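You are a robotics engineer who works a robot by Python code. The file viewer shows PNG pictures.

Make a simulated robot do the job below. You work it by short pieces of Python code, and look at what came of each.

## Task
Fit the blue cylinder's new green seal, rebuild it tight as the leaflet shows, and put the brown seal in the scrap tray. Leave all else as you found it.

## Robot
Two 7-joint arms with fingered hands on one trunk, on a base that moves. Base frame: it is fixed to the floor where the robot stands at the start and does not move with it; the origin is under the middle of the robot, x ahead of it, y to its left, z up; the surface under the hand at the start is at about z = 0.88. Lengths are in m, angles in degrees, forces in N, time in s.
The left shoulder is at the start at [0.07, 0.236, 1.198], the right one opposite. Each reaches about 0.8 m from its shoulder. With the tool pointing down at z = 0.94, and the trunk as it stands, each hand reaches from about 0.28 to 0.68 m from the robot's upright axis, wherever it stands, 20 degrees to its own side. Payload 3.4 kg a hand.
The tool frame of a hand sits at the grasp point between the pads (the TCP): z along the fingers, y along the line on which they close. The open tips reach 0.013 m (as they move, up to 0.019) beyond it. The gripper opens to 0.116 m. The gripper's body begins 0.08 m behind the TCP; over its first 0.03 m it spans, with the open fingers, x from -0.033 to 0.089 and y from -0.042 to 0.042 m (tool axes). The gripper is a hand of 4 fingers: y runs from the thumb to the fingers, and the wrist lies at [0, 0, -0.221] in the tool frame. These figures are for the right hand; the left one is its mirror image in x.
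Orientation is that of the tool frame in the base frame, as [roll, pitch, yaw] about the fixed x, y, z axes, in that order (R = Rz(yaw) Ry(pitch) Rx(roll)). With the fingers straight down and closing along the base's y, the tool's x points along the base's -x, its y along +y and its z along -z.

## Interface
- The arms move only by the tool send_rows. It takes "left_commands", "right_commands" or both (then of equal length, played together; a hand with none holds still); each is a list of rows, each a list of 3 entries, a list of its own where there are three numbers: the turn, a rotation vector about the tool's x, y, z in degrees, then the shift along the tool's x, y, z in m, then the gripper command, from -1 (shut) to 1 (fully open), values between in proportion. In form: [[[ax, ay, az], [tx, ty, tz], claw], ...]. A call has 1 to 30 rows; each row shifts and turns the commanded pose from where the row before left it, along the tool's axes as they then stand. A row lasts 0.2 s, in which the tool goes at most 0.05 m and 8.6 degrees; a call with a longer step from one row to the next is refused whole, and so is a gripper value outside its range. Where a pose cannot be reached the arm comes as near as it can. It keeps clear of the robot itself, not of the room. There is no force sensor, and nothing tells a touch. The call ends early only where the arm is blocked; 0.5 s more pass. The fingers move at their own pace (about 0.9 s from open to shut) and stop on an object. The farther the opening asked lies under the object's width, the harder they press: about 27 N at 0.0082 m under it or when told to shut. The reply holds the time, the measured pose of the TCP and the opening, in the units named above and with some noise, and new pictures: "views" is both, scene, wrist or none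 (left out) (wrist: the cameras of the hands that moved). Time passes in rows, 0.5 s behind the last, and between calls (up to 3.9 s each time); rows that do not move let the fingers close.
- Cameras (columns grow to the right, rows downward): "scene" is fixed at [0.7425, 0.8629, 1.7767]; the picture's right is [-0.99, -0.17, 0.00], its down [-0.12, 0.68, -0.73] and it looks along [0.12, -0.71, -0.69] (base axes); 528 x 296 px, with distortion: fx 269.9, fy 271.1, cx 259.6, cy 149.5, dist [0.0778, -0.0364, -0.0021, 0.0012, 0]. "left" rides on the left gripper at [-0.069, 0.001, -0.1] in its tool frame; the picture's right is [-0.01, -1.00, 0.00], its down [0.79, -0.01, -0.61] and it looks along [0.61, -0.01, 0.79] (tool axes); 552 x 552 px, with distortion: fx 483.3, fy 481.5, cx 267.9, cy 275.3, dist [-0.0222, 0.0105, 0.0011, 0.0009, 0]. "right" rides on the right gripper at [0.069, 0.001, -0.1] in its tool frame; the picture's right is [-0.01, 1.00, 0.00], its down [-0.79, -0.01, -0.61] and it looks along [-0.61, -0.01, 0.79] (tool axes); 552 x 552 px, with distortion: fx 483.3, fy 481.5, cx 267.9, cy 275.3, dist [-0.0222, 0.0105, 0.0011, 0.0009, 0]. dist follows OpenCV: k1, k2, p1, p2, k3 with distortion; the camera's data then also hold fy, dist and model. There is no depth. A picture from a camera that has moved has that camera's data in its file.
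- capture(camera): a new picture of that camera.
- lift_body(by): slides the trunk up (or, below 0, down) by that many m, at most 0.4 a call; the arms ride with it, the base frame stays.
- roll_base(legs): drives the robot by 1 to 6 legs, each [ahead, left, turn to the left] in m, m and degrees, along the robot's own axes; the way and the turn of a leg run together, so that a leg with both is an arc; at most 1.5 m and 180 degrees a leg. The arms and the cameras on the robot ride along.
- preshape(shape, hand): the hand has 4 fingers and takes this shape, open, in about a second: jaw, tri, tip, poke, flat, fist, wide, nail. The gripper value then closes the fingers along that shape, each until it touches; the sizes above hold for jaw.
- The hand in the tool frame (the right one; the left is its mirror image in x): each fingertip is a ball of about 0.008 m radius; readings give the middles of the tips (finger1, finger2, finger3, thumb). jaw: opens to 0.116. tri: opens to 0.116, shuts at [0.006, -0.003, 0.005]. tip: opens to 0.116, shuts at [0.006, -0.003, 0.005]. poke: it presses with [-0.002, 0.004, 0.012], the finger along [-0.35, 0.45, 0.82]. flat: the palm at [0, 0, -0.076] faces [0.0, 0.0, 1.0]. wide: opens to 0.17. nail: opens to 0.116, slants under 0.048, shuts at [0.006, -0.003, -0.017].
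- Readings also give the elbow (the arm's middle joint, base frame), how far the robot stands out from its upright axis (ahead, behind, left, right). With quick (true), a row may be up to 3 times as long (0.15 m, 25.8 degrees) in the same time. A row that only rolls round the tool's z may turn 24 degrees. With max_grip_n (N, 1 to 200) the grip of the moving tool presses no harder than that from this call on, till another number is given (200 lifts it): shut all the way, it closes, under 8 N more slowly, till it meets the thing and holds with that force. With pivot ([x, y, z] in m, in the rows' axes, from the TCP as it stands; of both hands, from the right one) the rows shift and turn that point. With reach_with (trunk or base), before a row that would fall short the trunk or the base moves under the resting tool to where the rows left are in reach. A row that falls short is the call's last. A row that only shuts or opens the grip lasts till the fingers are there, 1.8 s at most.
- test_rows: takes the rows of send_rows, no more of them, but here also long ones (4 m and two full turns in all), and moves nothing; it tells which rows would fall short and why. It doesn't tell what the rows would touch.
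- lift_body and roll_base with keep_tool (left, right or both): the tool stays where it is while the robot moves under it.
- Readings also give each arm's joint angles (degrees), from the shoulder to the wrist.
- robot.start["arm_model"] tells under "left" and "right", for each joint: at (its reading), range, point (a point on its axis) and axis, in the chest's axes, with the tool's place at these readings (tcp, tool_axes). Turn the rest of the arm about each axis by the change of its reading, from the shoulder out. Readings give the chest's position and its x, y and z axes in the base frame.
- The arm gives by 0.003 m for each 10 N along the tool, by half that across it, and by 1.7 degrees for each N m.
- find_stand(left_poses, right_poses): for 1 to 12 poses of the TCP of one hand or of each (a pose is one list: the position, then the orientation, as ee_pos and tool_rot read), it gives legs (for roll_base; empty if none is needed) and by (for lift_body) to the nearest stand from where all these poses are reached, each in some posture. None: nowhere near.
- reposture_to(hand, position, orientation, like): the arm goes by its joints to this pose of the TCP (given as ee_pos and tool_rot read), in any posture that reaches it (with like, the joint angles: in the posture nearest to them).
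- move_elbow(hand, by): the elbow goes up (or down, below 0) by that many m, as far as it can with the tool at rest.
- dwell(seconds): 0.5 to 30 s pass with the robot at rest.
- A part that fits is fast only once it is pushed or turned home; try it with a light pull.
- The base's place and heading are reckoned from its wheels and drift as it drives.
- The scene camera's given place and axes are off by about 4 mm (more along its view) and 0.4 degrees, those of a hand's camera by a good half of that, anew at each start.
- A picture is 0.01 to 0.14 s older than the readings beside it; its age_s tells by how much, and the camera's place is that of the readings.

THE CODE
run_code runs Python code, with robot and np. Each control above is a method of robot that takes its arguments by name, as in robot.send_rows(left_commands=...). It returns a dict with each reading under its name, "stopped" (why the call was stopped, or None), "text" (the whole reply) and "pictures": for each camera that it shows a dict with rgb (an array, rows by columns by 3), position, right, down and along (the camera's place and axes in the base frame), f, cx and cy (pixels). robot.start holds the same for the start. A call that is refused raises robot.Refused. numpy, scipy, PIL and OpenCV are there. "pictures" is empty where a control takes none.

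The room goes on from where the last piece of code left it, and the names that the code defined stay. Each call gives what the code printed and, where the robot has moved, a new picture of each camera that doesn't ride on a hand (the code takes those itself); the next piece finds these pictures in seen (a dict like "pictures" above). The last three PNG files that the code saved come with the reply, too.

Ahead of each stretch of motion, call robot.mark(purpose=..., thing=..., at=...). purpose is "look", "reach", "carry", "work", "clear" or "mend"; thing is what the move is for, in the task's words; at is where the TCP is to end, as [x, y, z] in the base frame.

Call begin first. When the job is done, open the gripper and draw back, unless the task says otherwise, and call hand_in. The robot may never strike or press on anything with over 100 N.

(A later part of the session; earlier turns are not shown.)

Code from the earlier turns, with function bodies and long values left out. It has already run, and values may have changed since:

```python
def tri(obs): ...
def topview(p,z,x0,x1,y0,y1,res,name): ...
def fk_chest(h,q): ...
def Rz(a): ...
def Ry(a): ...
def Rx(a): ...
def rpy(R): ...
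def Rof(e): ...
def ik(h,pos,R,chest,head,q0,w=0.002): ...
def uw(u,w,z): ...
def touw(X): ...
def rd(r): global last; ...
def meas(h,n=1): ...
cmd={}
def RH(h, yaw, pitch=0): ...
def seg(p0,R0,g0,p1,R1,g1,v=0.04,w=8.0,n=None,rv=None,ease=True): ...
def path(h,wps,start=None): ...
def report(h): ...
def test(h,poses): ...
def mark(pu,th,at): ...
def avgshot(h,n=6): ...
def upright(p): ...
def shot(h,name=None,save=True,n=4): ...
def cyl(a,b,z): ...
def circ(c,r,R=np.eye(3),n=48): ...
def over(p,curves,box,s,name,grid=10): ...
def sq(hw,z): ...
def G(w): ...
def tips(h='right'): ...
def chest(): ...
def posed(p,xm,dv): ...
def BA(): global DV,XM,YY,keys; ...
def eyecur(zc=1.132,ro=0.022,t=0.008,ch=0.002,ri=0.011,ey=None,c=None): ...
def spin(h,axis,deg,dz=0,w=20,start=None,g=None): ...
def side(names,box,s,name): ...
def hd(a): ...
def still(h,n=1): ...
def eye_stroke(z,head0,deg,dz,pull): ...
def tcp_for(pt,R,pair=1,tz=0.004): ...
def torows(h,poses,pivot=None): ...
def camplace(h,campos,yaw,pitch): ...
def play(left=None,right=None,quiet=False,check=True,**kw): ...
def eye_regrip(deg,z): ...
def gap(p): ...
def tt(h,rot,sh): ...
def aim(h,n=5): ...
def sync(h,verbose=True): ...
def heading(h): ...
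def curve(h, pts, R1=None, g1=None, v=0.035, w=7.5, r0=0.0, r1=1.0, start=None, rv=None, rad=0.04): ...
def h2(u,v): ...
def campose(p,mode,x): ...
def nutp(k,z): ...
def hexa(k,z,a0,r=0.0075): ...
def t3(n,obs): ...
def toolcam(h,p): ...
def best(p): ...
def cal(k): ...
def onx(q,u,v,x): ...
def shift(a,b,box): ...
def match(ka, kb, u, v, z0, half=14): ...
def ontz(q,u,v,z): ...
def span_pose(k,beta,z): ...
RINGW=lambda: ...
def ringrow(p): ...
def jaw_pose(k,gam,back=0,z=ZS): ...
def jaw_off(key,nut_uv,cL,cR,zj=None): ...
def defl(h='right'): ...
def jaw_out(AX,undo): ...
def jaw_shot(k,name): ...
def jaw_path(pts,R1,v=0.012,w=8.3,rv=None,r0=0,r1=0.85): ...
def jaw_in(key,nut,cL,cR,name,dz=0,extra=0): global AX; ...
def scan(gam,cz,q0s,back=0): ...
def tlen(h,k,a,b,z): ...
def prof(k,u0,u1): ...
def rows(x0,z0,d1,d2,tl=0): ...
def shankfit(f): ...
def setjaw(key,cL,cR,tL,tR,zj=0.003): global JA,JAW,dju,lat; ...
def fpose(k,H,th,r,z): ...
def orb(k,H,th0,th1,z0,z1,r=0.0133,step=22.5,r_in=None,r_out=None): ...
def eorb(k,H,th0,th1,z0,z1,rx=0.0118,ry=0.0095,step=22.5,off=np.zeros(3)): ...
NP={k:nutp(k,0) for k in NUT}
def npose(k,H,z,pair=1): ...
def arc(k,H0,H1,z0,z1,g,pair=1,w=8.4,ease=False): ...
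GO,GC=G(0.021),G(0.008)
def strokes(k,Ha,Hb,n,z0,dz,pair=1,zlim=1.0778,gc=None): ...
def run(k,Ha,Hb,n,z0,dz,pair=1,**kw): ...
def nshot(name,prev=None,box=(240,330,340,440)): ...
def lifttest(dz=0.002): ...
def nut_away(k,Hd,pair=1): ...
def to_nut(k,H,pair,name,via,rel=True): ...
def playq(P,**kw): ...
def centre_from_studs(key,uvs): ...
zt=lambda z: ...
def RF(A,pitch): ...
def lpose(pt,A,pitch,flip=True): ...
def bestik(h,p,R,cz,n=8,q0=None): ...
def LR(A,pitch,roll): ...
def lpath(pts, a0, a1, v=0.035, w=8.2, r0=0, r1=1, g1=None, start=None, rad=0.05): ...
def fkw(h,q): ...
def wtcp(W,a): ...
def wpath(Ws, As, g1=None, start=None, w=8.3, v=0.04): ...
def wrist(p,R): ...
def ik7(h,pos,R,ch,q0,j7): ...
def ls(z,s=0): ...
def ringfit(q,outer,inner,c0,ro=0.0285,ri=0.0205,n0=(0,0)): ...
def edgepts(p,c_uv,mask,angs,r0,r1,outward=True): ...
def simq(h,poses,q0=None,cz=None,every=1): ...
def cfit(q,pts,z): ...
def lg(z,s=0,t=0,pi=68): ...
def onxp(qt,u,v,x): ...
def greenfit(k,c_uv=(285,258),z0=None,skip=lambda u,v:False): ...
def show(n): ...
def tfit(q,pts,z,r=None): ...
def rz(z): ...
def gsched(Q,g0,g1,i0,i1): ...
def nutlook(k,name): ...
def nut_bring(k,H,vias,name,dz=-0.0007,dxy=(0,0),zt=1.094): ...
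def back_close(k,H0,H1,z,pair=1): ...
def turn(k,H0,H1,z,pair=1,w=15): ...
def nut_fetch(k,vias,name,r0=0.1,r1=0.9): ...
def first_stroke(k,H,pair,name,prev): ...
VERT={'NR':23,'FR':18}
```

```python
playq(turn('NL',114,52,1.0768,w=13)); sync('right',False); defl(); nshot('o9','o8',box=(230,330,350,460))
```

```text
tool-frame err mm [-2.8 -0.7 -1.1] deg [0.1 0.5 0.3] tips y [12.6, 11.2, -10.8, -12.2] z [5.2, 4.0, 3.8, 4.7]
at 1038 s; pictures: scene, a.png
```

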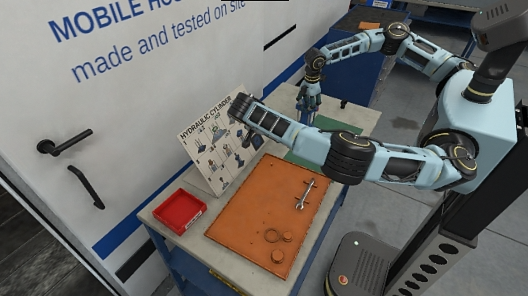

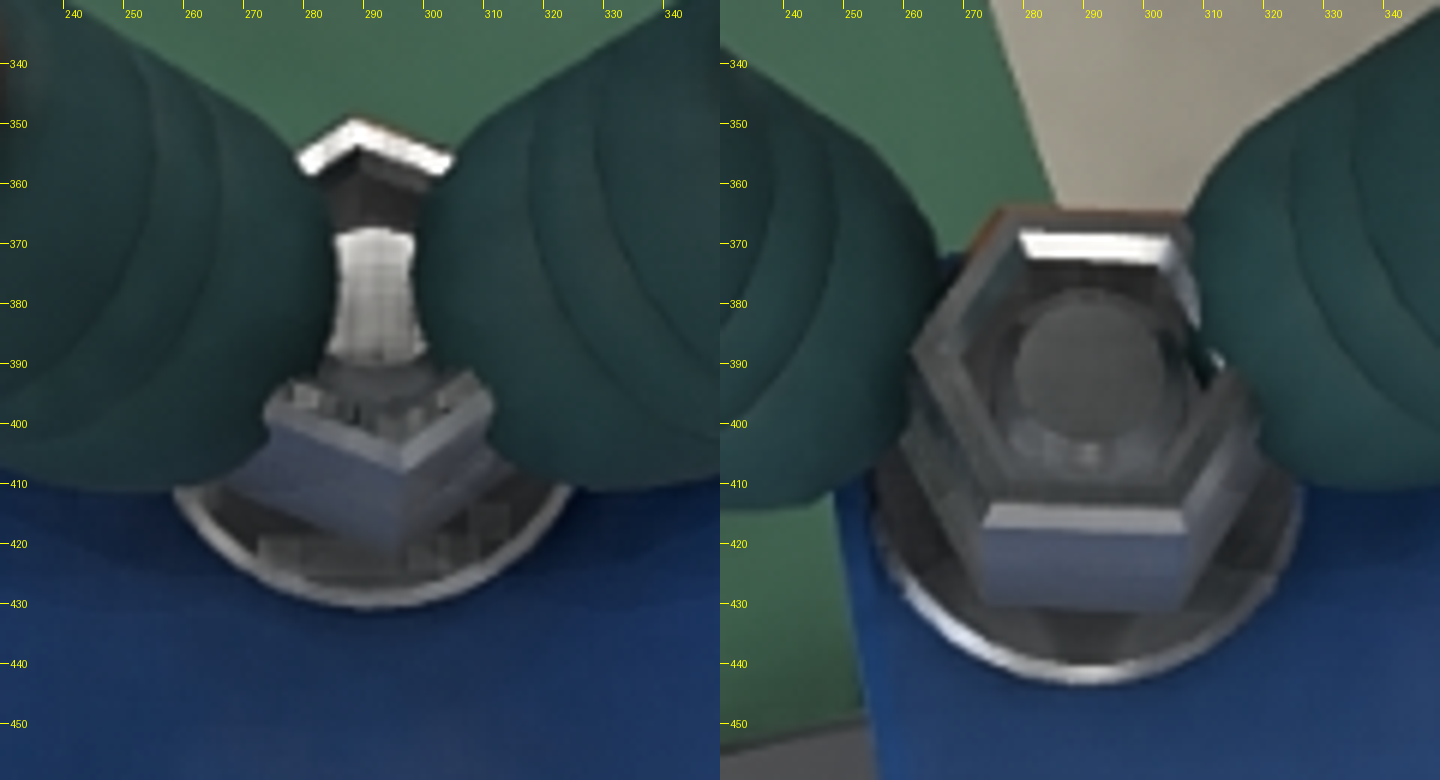

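```python
VERT['NL']=20
p0,R0=cmd['right']; mark('clear','nut',p0+[0,0,0.03])
play(right=[(p0,R0,G(0.026))],quiet=True)
nut_fetch('FL',[p0+[0,0,0.04],p0+0.07*hd(130)+[0,0,0.035]],'q1',r0=0.15)
```

```text
right pos [ 0.5559 -0.0278  0.8956] err mm [0.3 0.3 2.1] deg [ 0.1  0.2 -0.2] w 0.0262 q [95.0, 17.4, -126.0, 106.9, -95.8, 55.6, 80.9] t 1042.3
  tool-frame err mm [-0.9 -0.1 -2. ] deg [-0.2 -0.1  0.2] tips y [21.3, 20.8, -20.5, -21.2] z [4.7, 5.3, 5.7, 4.3]
at 1042 s; pictures: scene, a.png
```

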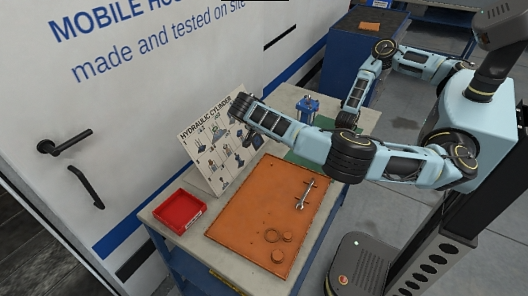

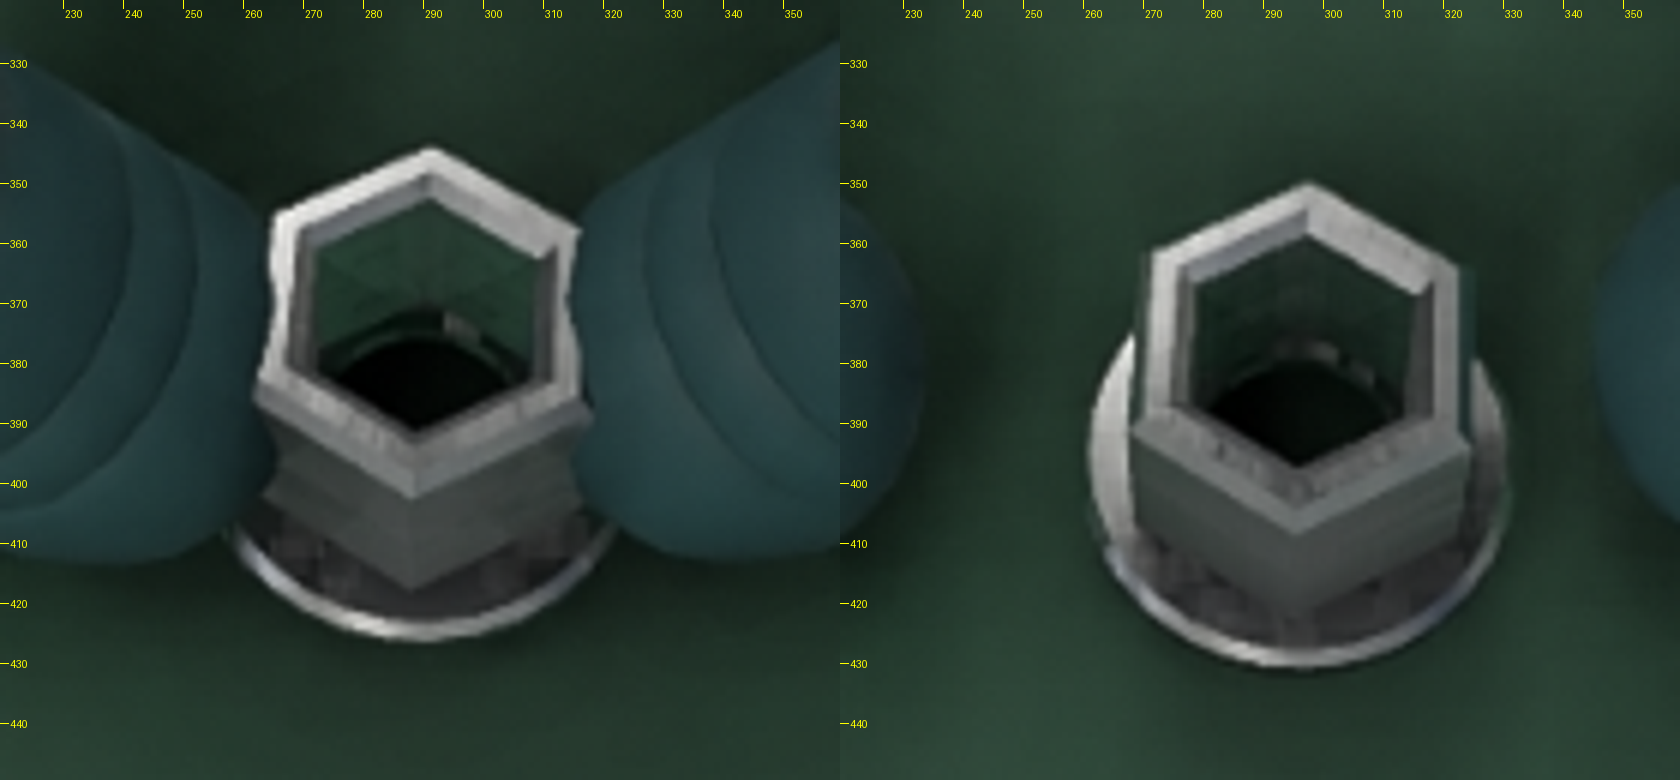

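```python
nut_bring('FL',78,[np.array([0.66,-0.07,1.115]),np.array([0.735,-0.125,1.125])],'q2',dz=-0.0007,dxy=(0.0005,-0.0014))
```

```text
tips [ 11.3   7.2  -7.1 -13. ]
right pos [ 0.7482 -0.1726  1.093 ] err mm [ 1.  -1.4 -1. ] deg [ 0.1  0.2 -0.2] w 0.0137 q [102.4, 13.7, -108.7, 53.2, -70.8, 84.9, 27.9] t 1047.4
  tool-frame err mm [ 1.1 -1.1  1. ] deg [-0.2 -0.1  0.2] tips y [11.3, 6.8, -5.9, -12.9] z [3.4, 0.9, 1.1, 4.5]
at 1047 s; pictures: scene, a.png, b.png
```

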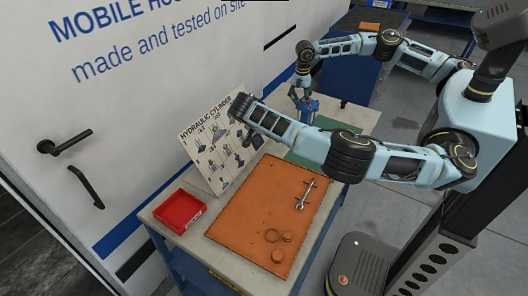

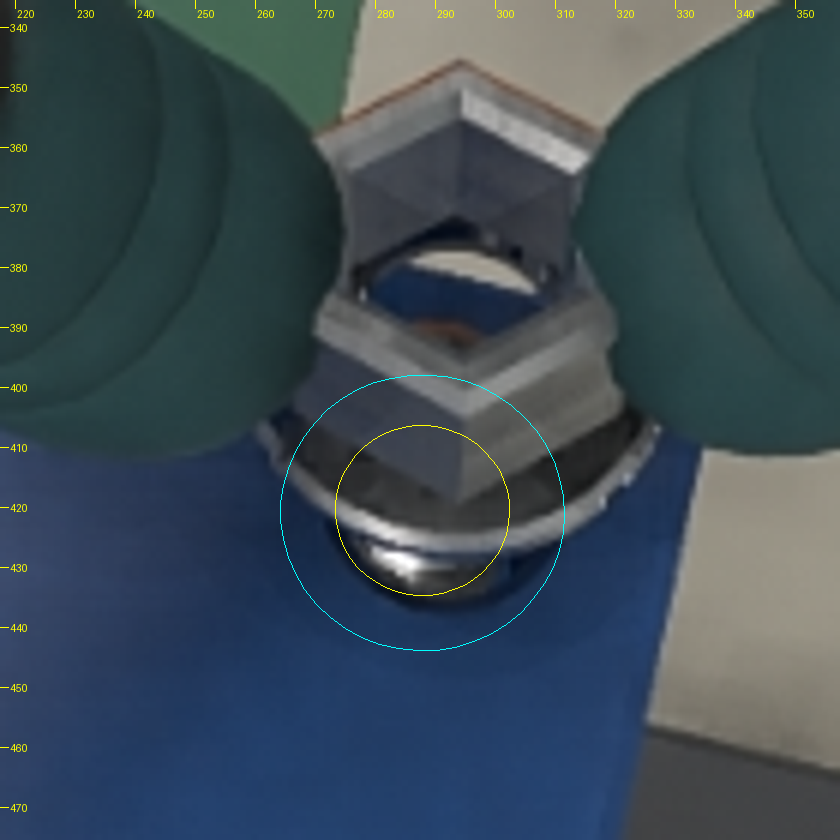

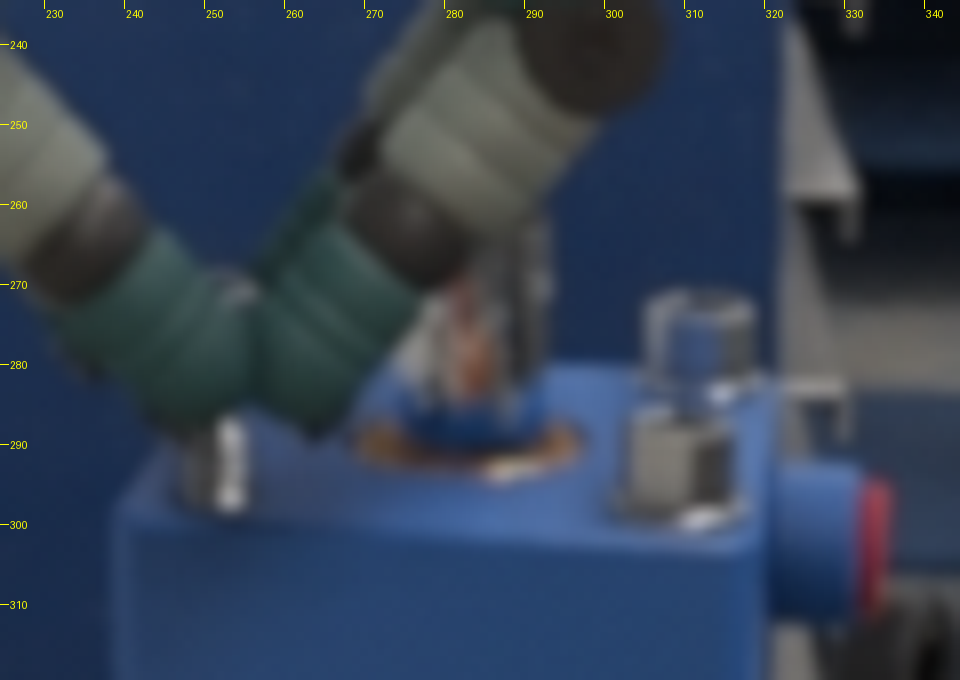

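```python
k='FL'; R0=cmd['right'][1]; NP[k]=NP[k]+R0@[-0.0012,0.0001,0]; NP[k][2]=0
mark('work','nut',npose(k,78,1.081)[0])
play(right=[(*npose(k,78,z),GC) for z in (1.092,1.089,1.086,1.083,1.081)]); defl()
nshot('q3','q2',box=(230,330,350,460))
if meas('right')[0][2]-cmd['right'][0][2]<0.0022: first_stroke('FL',78,1,'q4','q3')
```

```text
right pos [ 0.7466 -0.1719  1.0833] err mm [-0.7 -1.9  2.3] deg [ 0.1  0.1 -0.2] w 0.0137 q [101.5, 13.7, -109.0, 53.8, -71.3, 83.7, 28.4] t 1049.0
  tool-frame err mm [ 2.   0.3 -2.3] deg [-0.1 -0.1  0.2] tips y [11.3, 6.8, -5.9, -13.9] z [3.4, 0.9, 1.1, 3.8]
at 1049 s; pictures: scene, a.png
```

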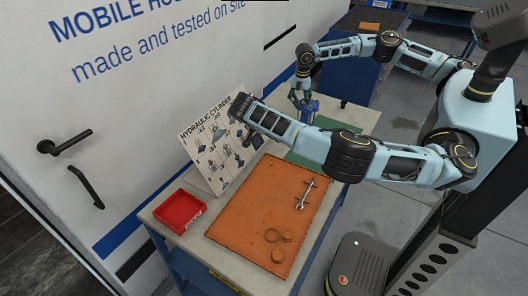

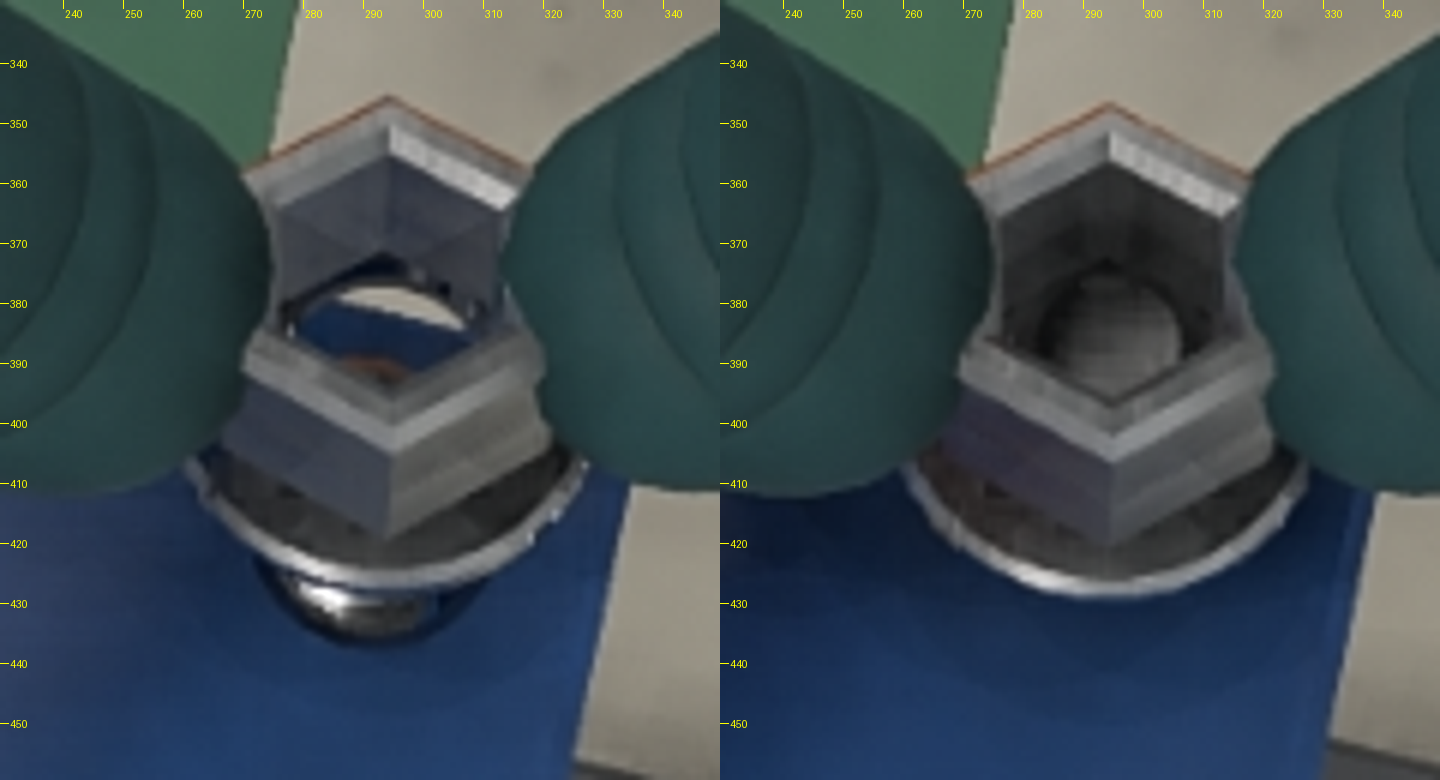

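```python
NP[k]=NP[k]+R0@[0.0008,-0.0005,0]; NP[k][2]=0
first_stroke('FL',78,1,'q4','q3')
```

```text
tool-frame err mm [-0.2  0.9  1.9] deg [0.2 0.  0.1] tips y [11.3, 6.8, -5.9, -12.8] z [3.4, 0.9, 1.1, 4.7]
at 1052 s; pictures: scene, a.png
```

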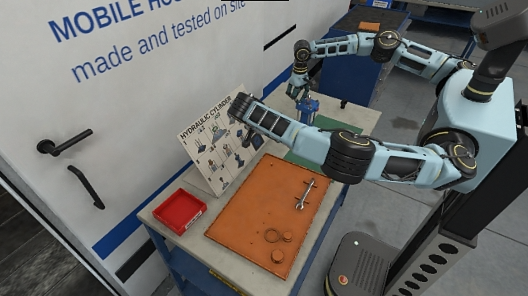

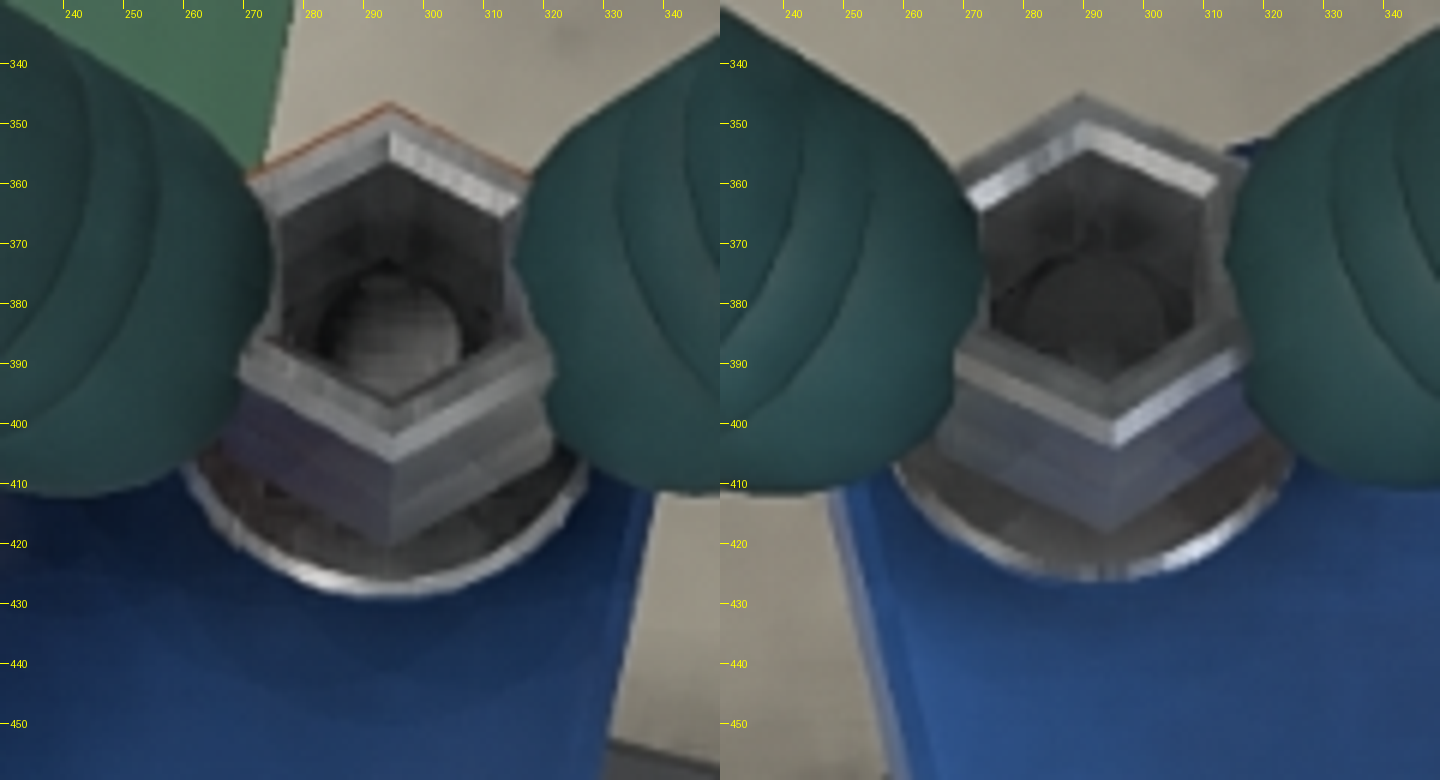

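```python
z=run('FL',78,-42,11,1.0798,-0.00042,1,zlim=1.0775); nshot('q5','q4',box=(230,330,350,460))
playq(back_close('FL',-42,78,1.0772)+turn('FL',78,-6,1.0772,w=17)); sync('right',False); defl(); nshot('q6','q5',box=(230,330,350,460))
```

```text
9 tips [ 11.9 -13. ] [4.6 4.3] err [-1.3 -0.1  0.8] drift [ 0.1  0.4 -0. ] 1058.1
7 tips [ 11.9 -12.8] [4.6 3.9] err [-0.6  1.5 -0.3] drift [-0.1  0.2 -0.4] 1064.6
5 tips [ 11.9 -10.3] [4.6 4.2] err [-0.8  1.2 -0.4] drift [-0.7 -0.2 -0. ] 1071.3
3 tips [ 11.9 -11.9] [4.6 4.6] err [0.  0.2 0.2] drift [-0.  -0.1  0.2] 1078.5
1 tips [ 10.1 -10.4] [3.9 3.1] err [0.  1.1 0.6] drift [-0.  -0.5 -0.3] 1085.1
0 tips [ 12.1 -13.1] [4.6 3.8] err [-0.5 -0.1 -0.1] drift [-0.5  0.6 -0.1] 1088.8
  tool-frame err mm [-0.5  0.  -0.2] deg [0.  0.1 0.2] tips y [12.1, 5.8, -5.8, -13.3] z [4.6, 1.4, 1.3, 3.4]
at 1092 s; pictures: scene, a.png
```

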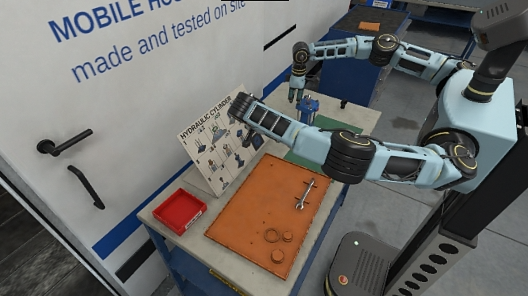

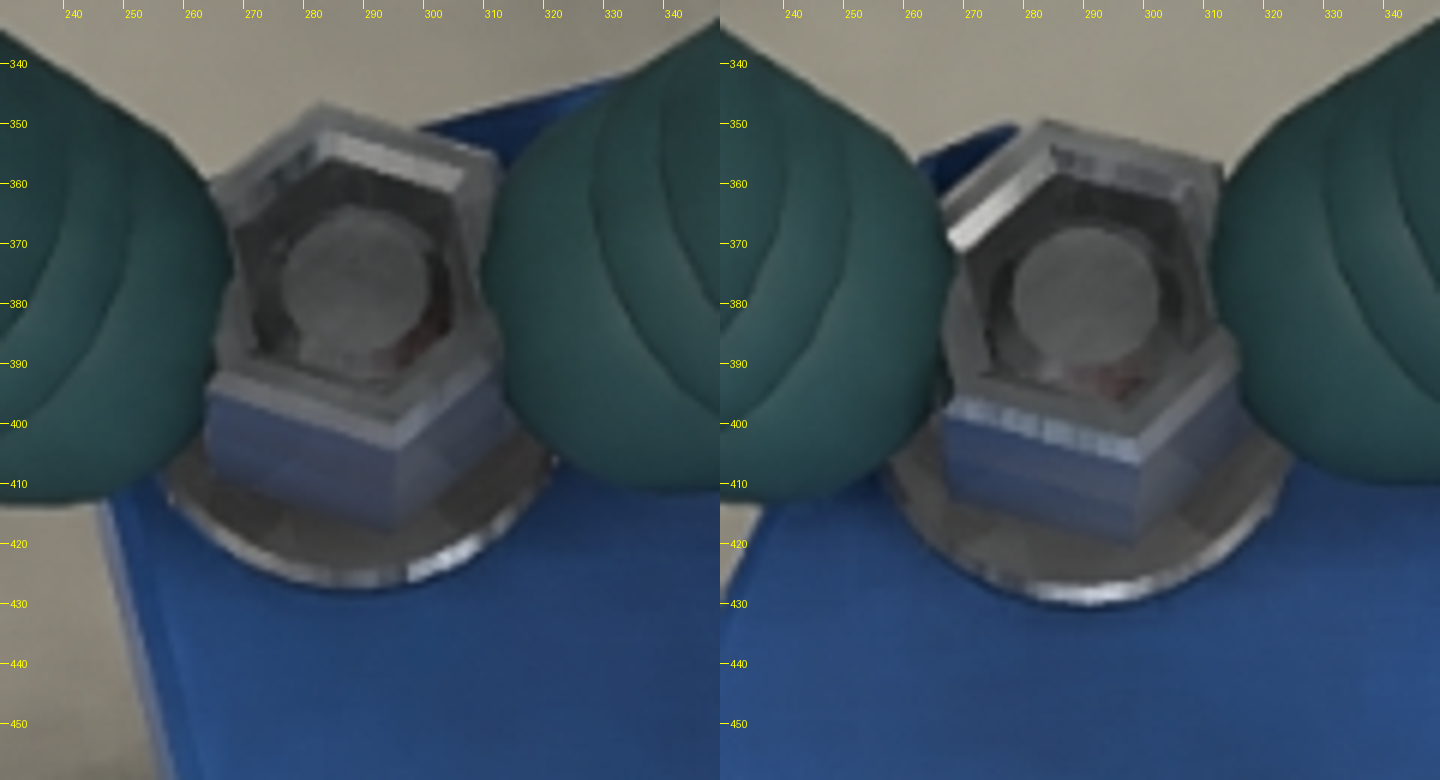

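```python
playq(turn('FL',-6,-42,1.0772,w=13)+back_close('FL',-42,78,1.0772)+turn('FL',78,52,1.0772,w=10)); sync('right',False); defl(); nshot('q7','q6',box=(230,330,350,460))
```

```text
tool-frame err mm [0.4 1.7 0.5] deg [-0.1  0.1  0. ] tips y [11.0, 6.4, -5.5, -13.4] z [3.6, 0.9, 1.6, 4.9]
at 1095 s; pictures: scene, a.png
```

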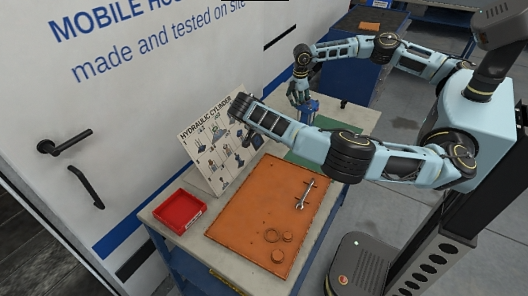

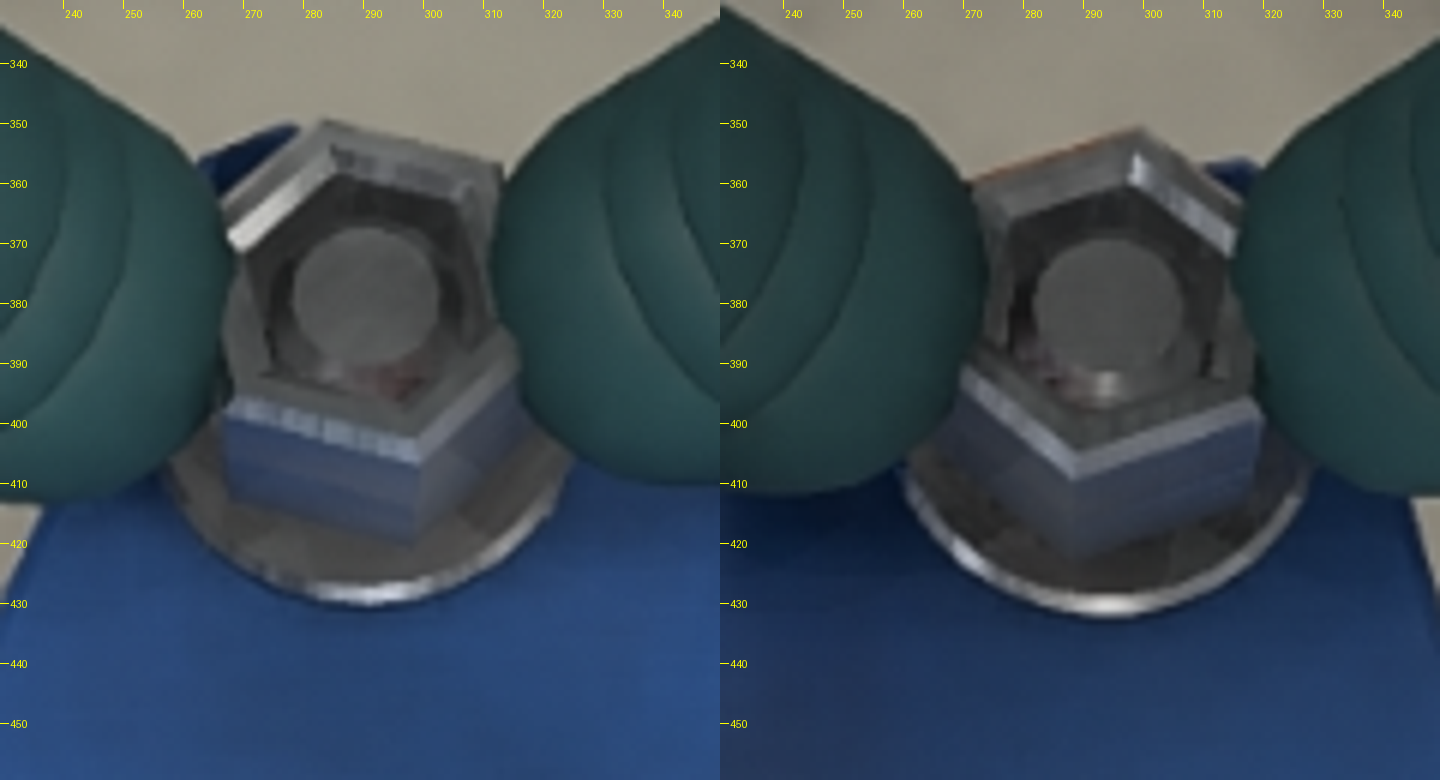

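```python
playq(turn('FL',52,-4,1.0772,w=13)); sync('right',False); defl(); nshot('q8','q7',box=(230,330,350,460))
```

```text
tool-frame err mm [ 0.6  0.4 -1.4] deg [-0.2  0.2 -0.1] tips y [11.2, 10.2, -9.0, -11.4] z [3.6, 3.3, 3.9, 3.3]
at 1098 s; pictures: scene, a.png
```

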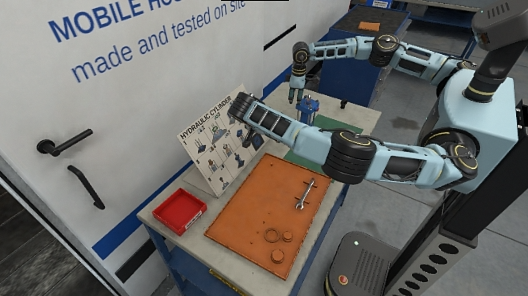

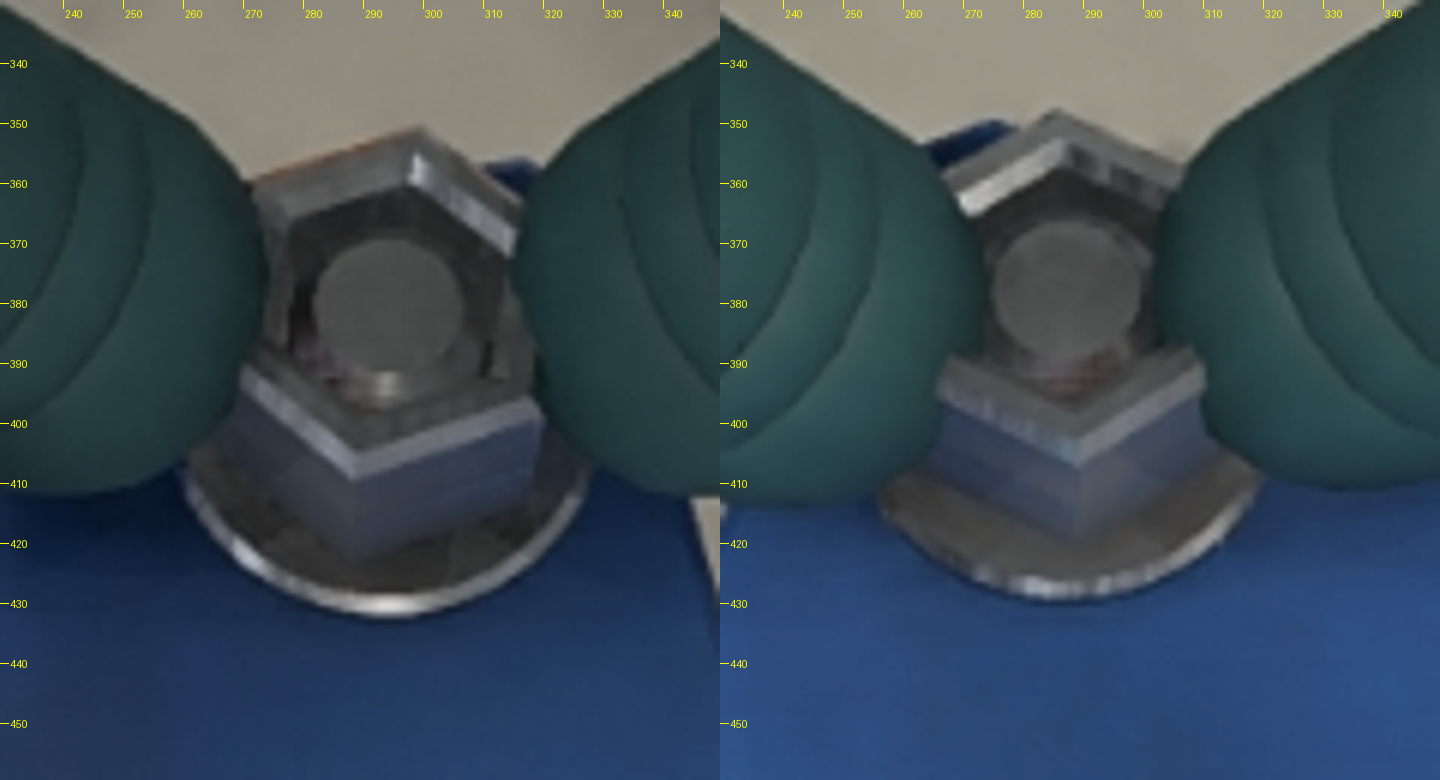

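```python
playq(back_close('FL',-4,60,1.0772)+turn('FL',60,-7,1.0772,w=14)); sync('right',False); defl(); nshot('q9','q8',box=(230,330,350,460))
```

```text
tool-frame err mm [1.3 0.8 0.3] deg [-0.1  0.1 -0.2] tips y [10.9, 6.2, -6.1, -10.9] z [3.3, 2.2, 2.0, 4.5]
at 1101 s; pictures: scene, a.png
```

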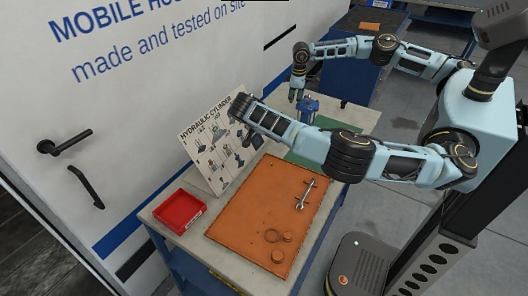

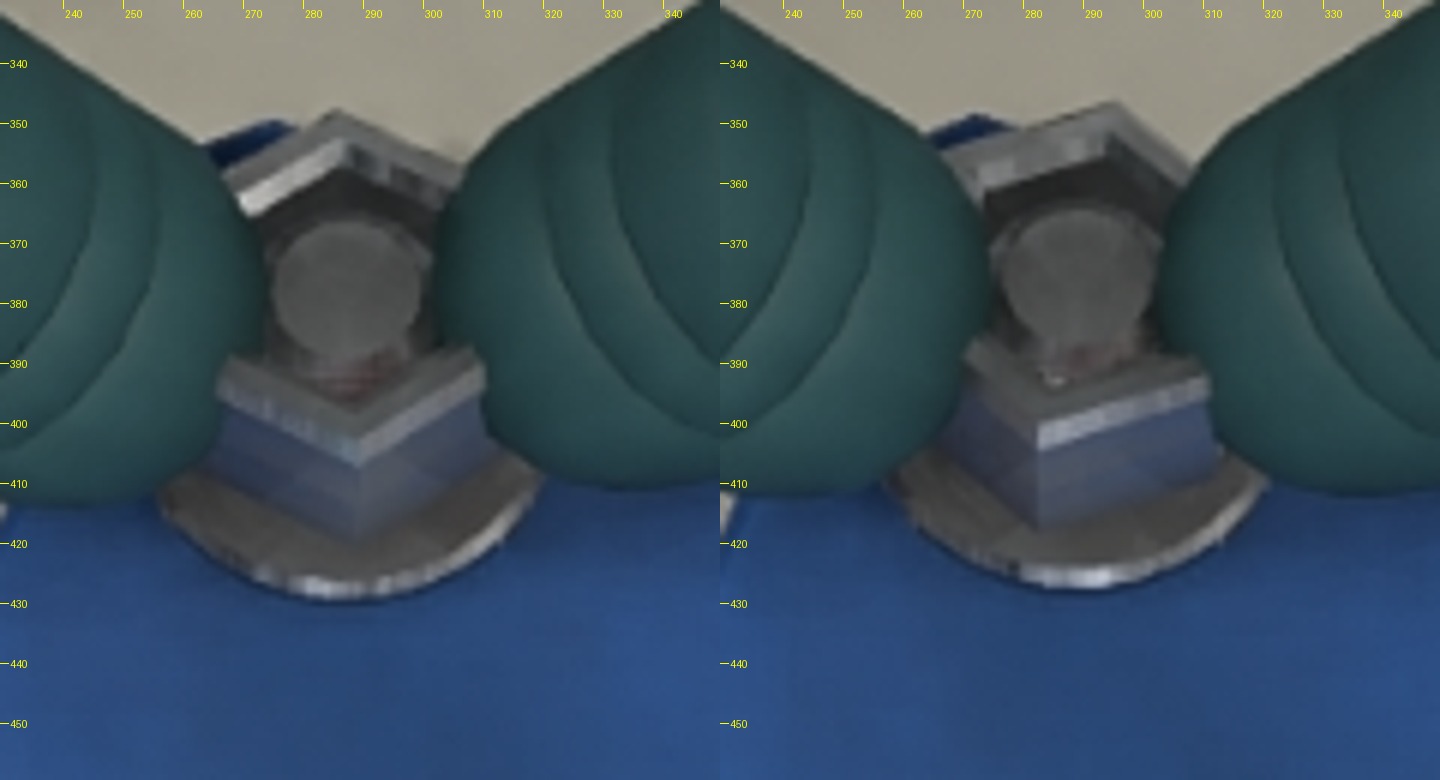

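```python
playq(back_close('FL',-7,40,1.0770)+turn('FL',40,14,1.0770,w=7)); sync('right',False); defl(); nshot('q10','q9',box=(230,330,350,460))
```

```text
tool-frame err mm [-0.7 -1.5 -0.2] deg [0.1 0.1 0.1] tips y [11.0, 7.4, -6.9, -11.4] z [3.9, 4.0, 3.6, 4.1]
at 1103 s; pictures: scene, a.png
```

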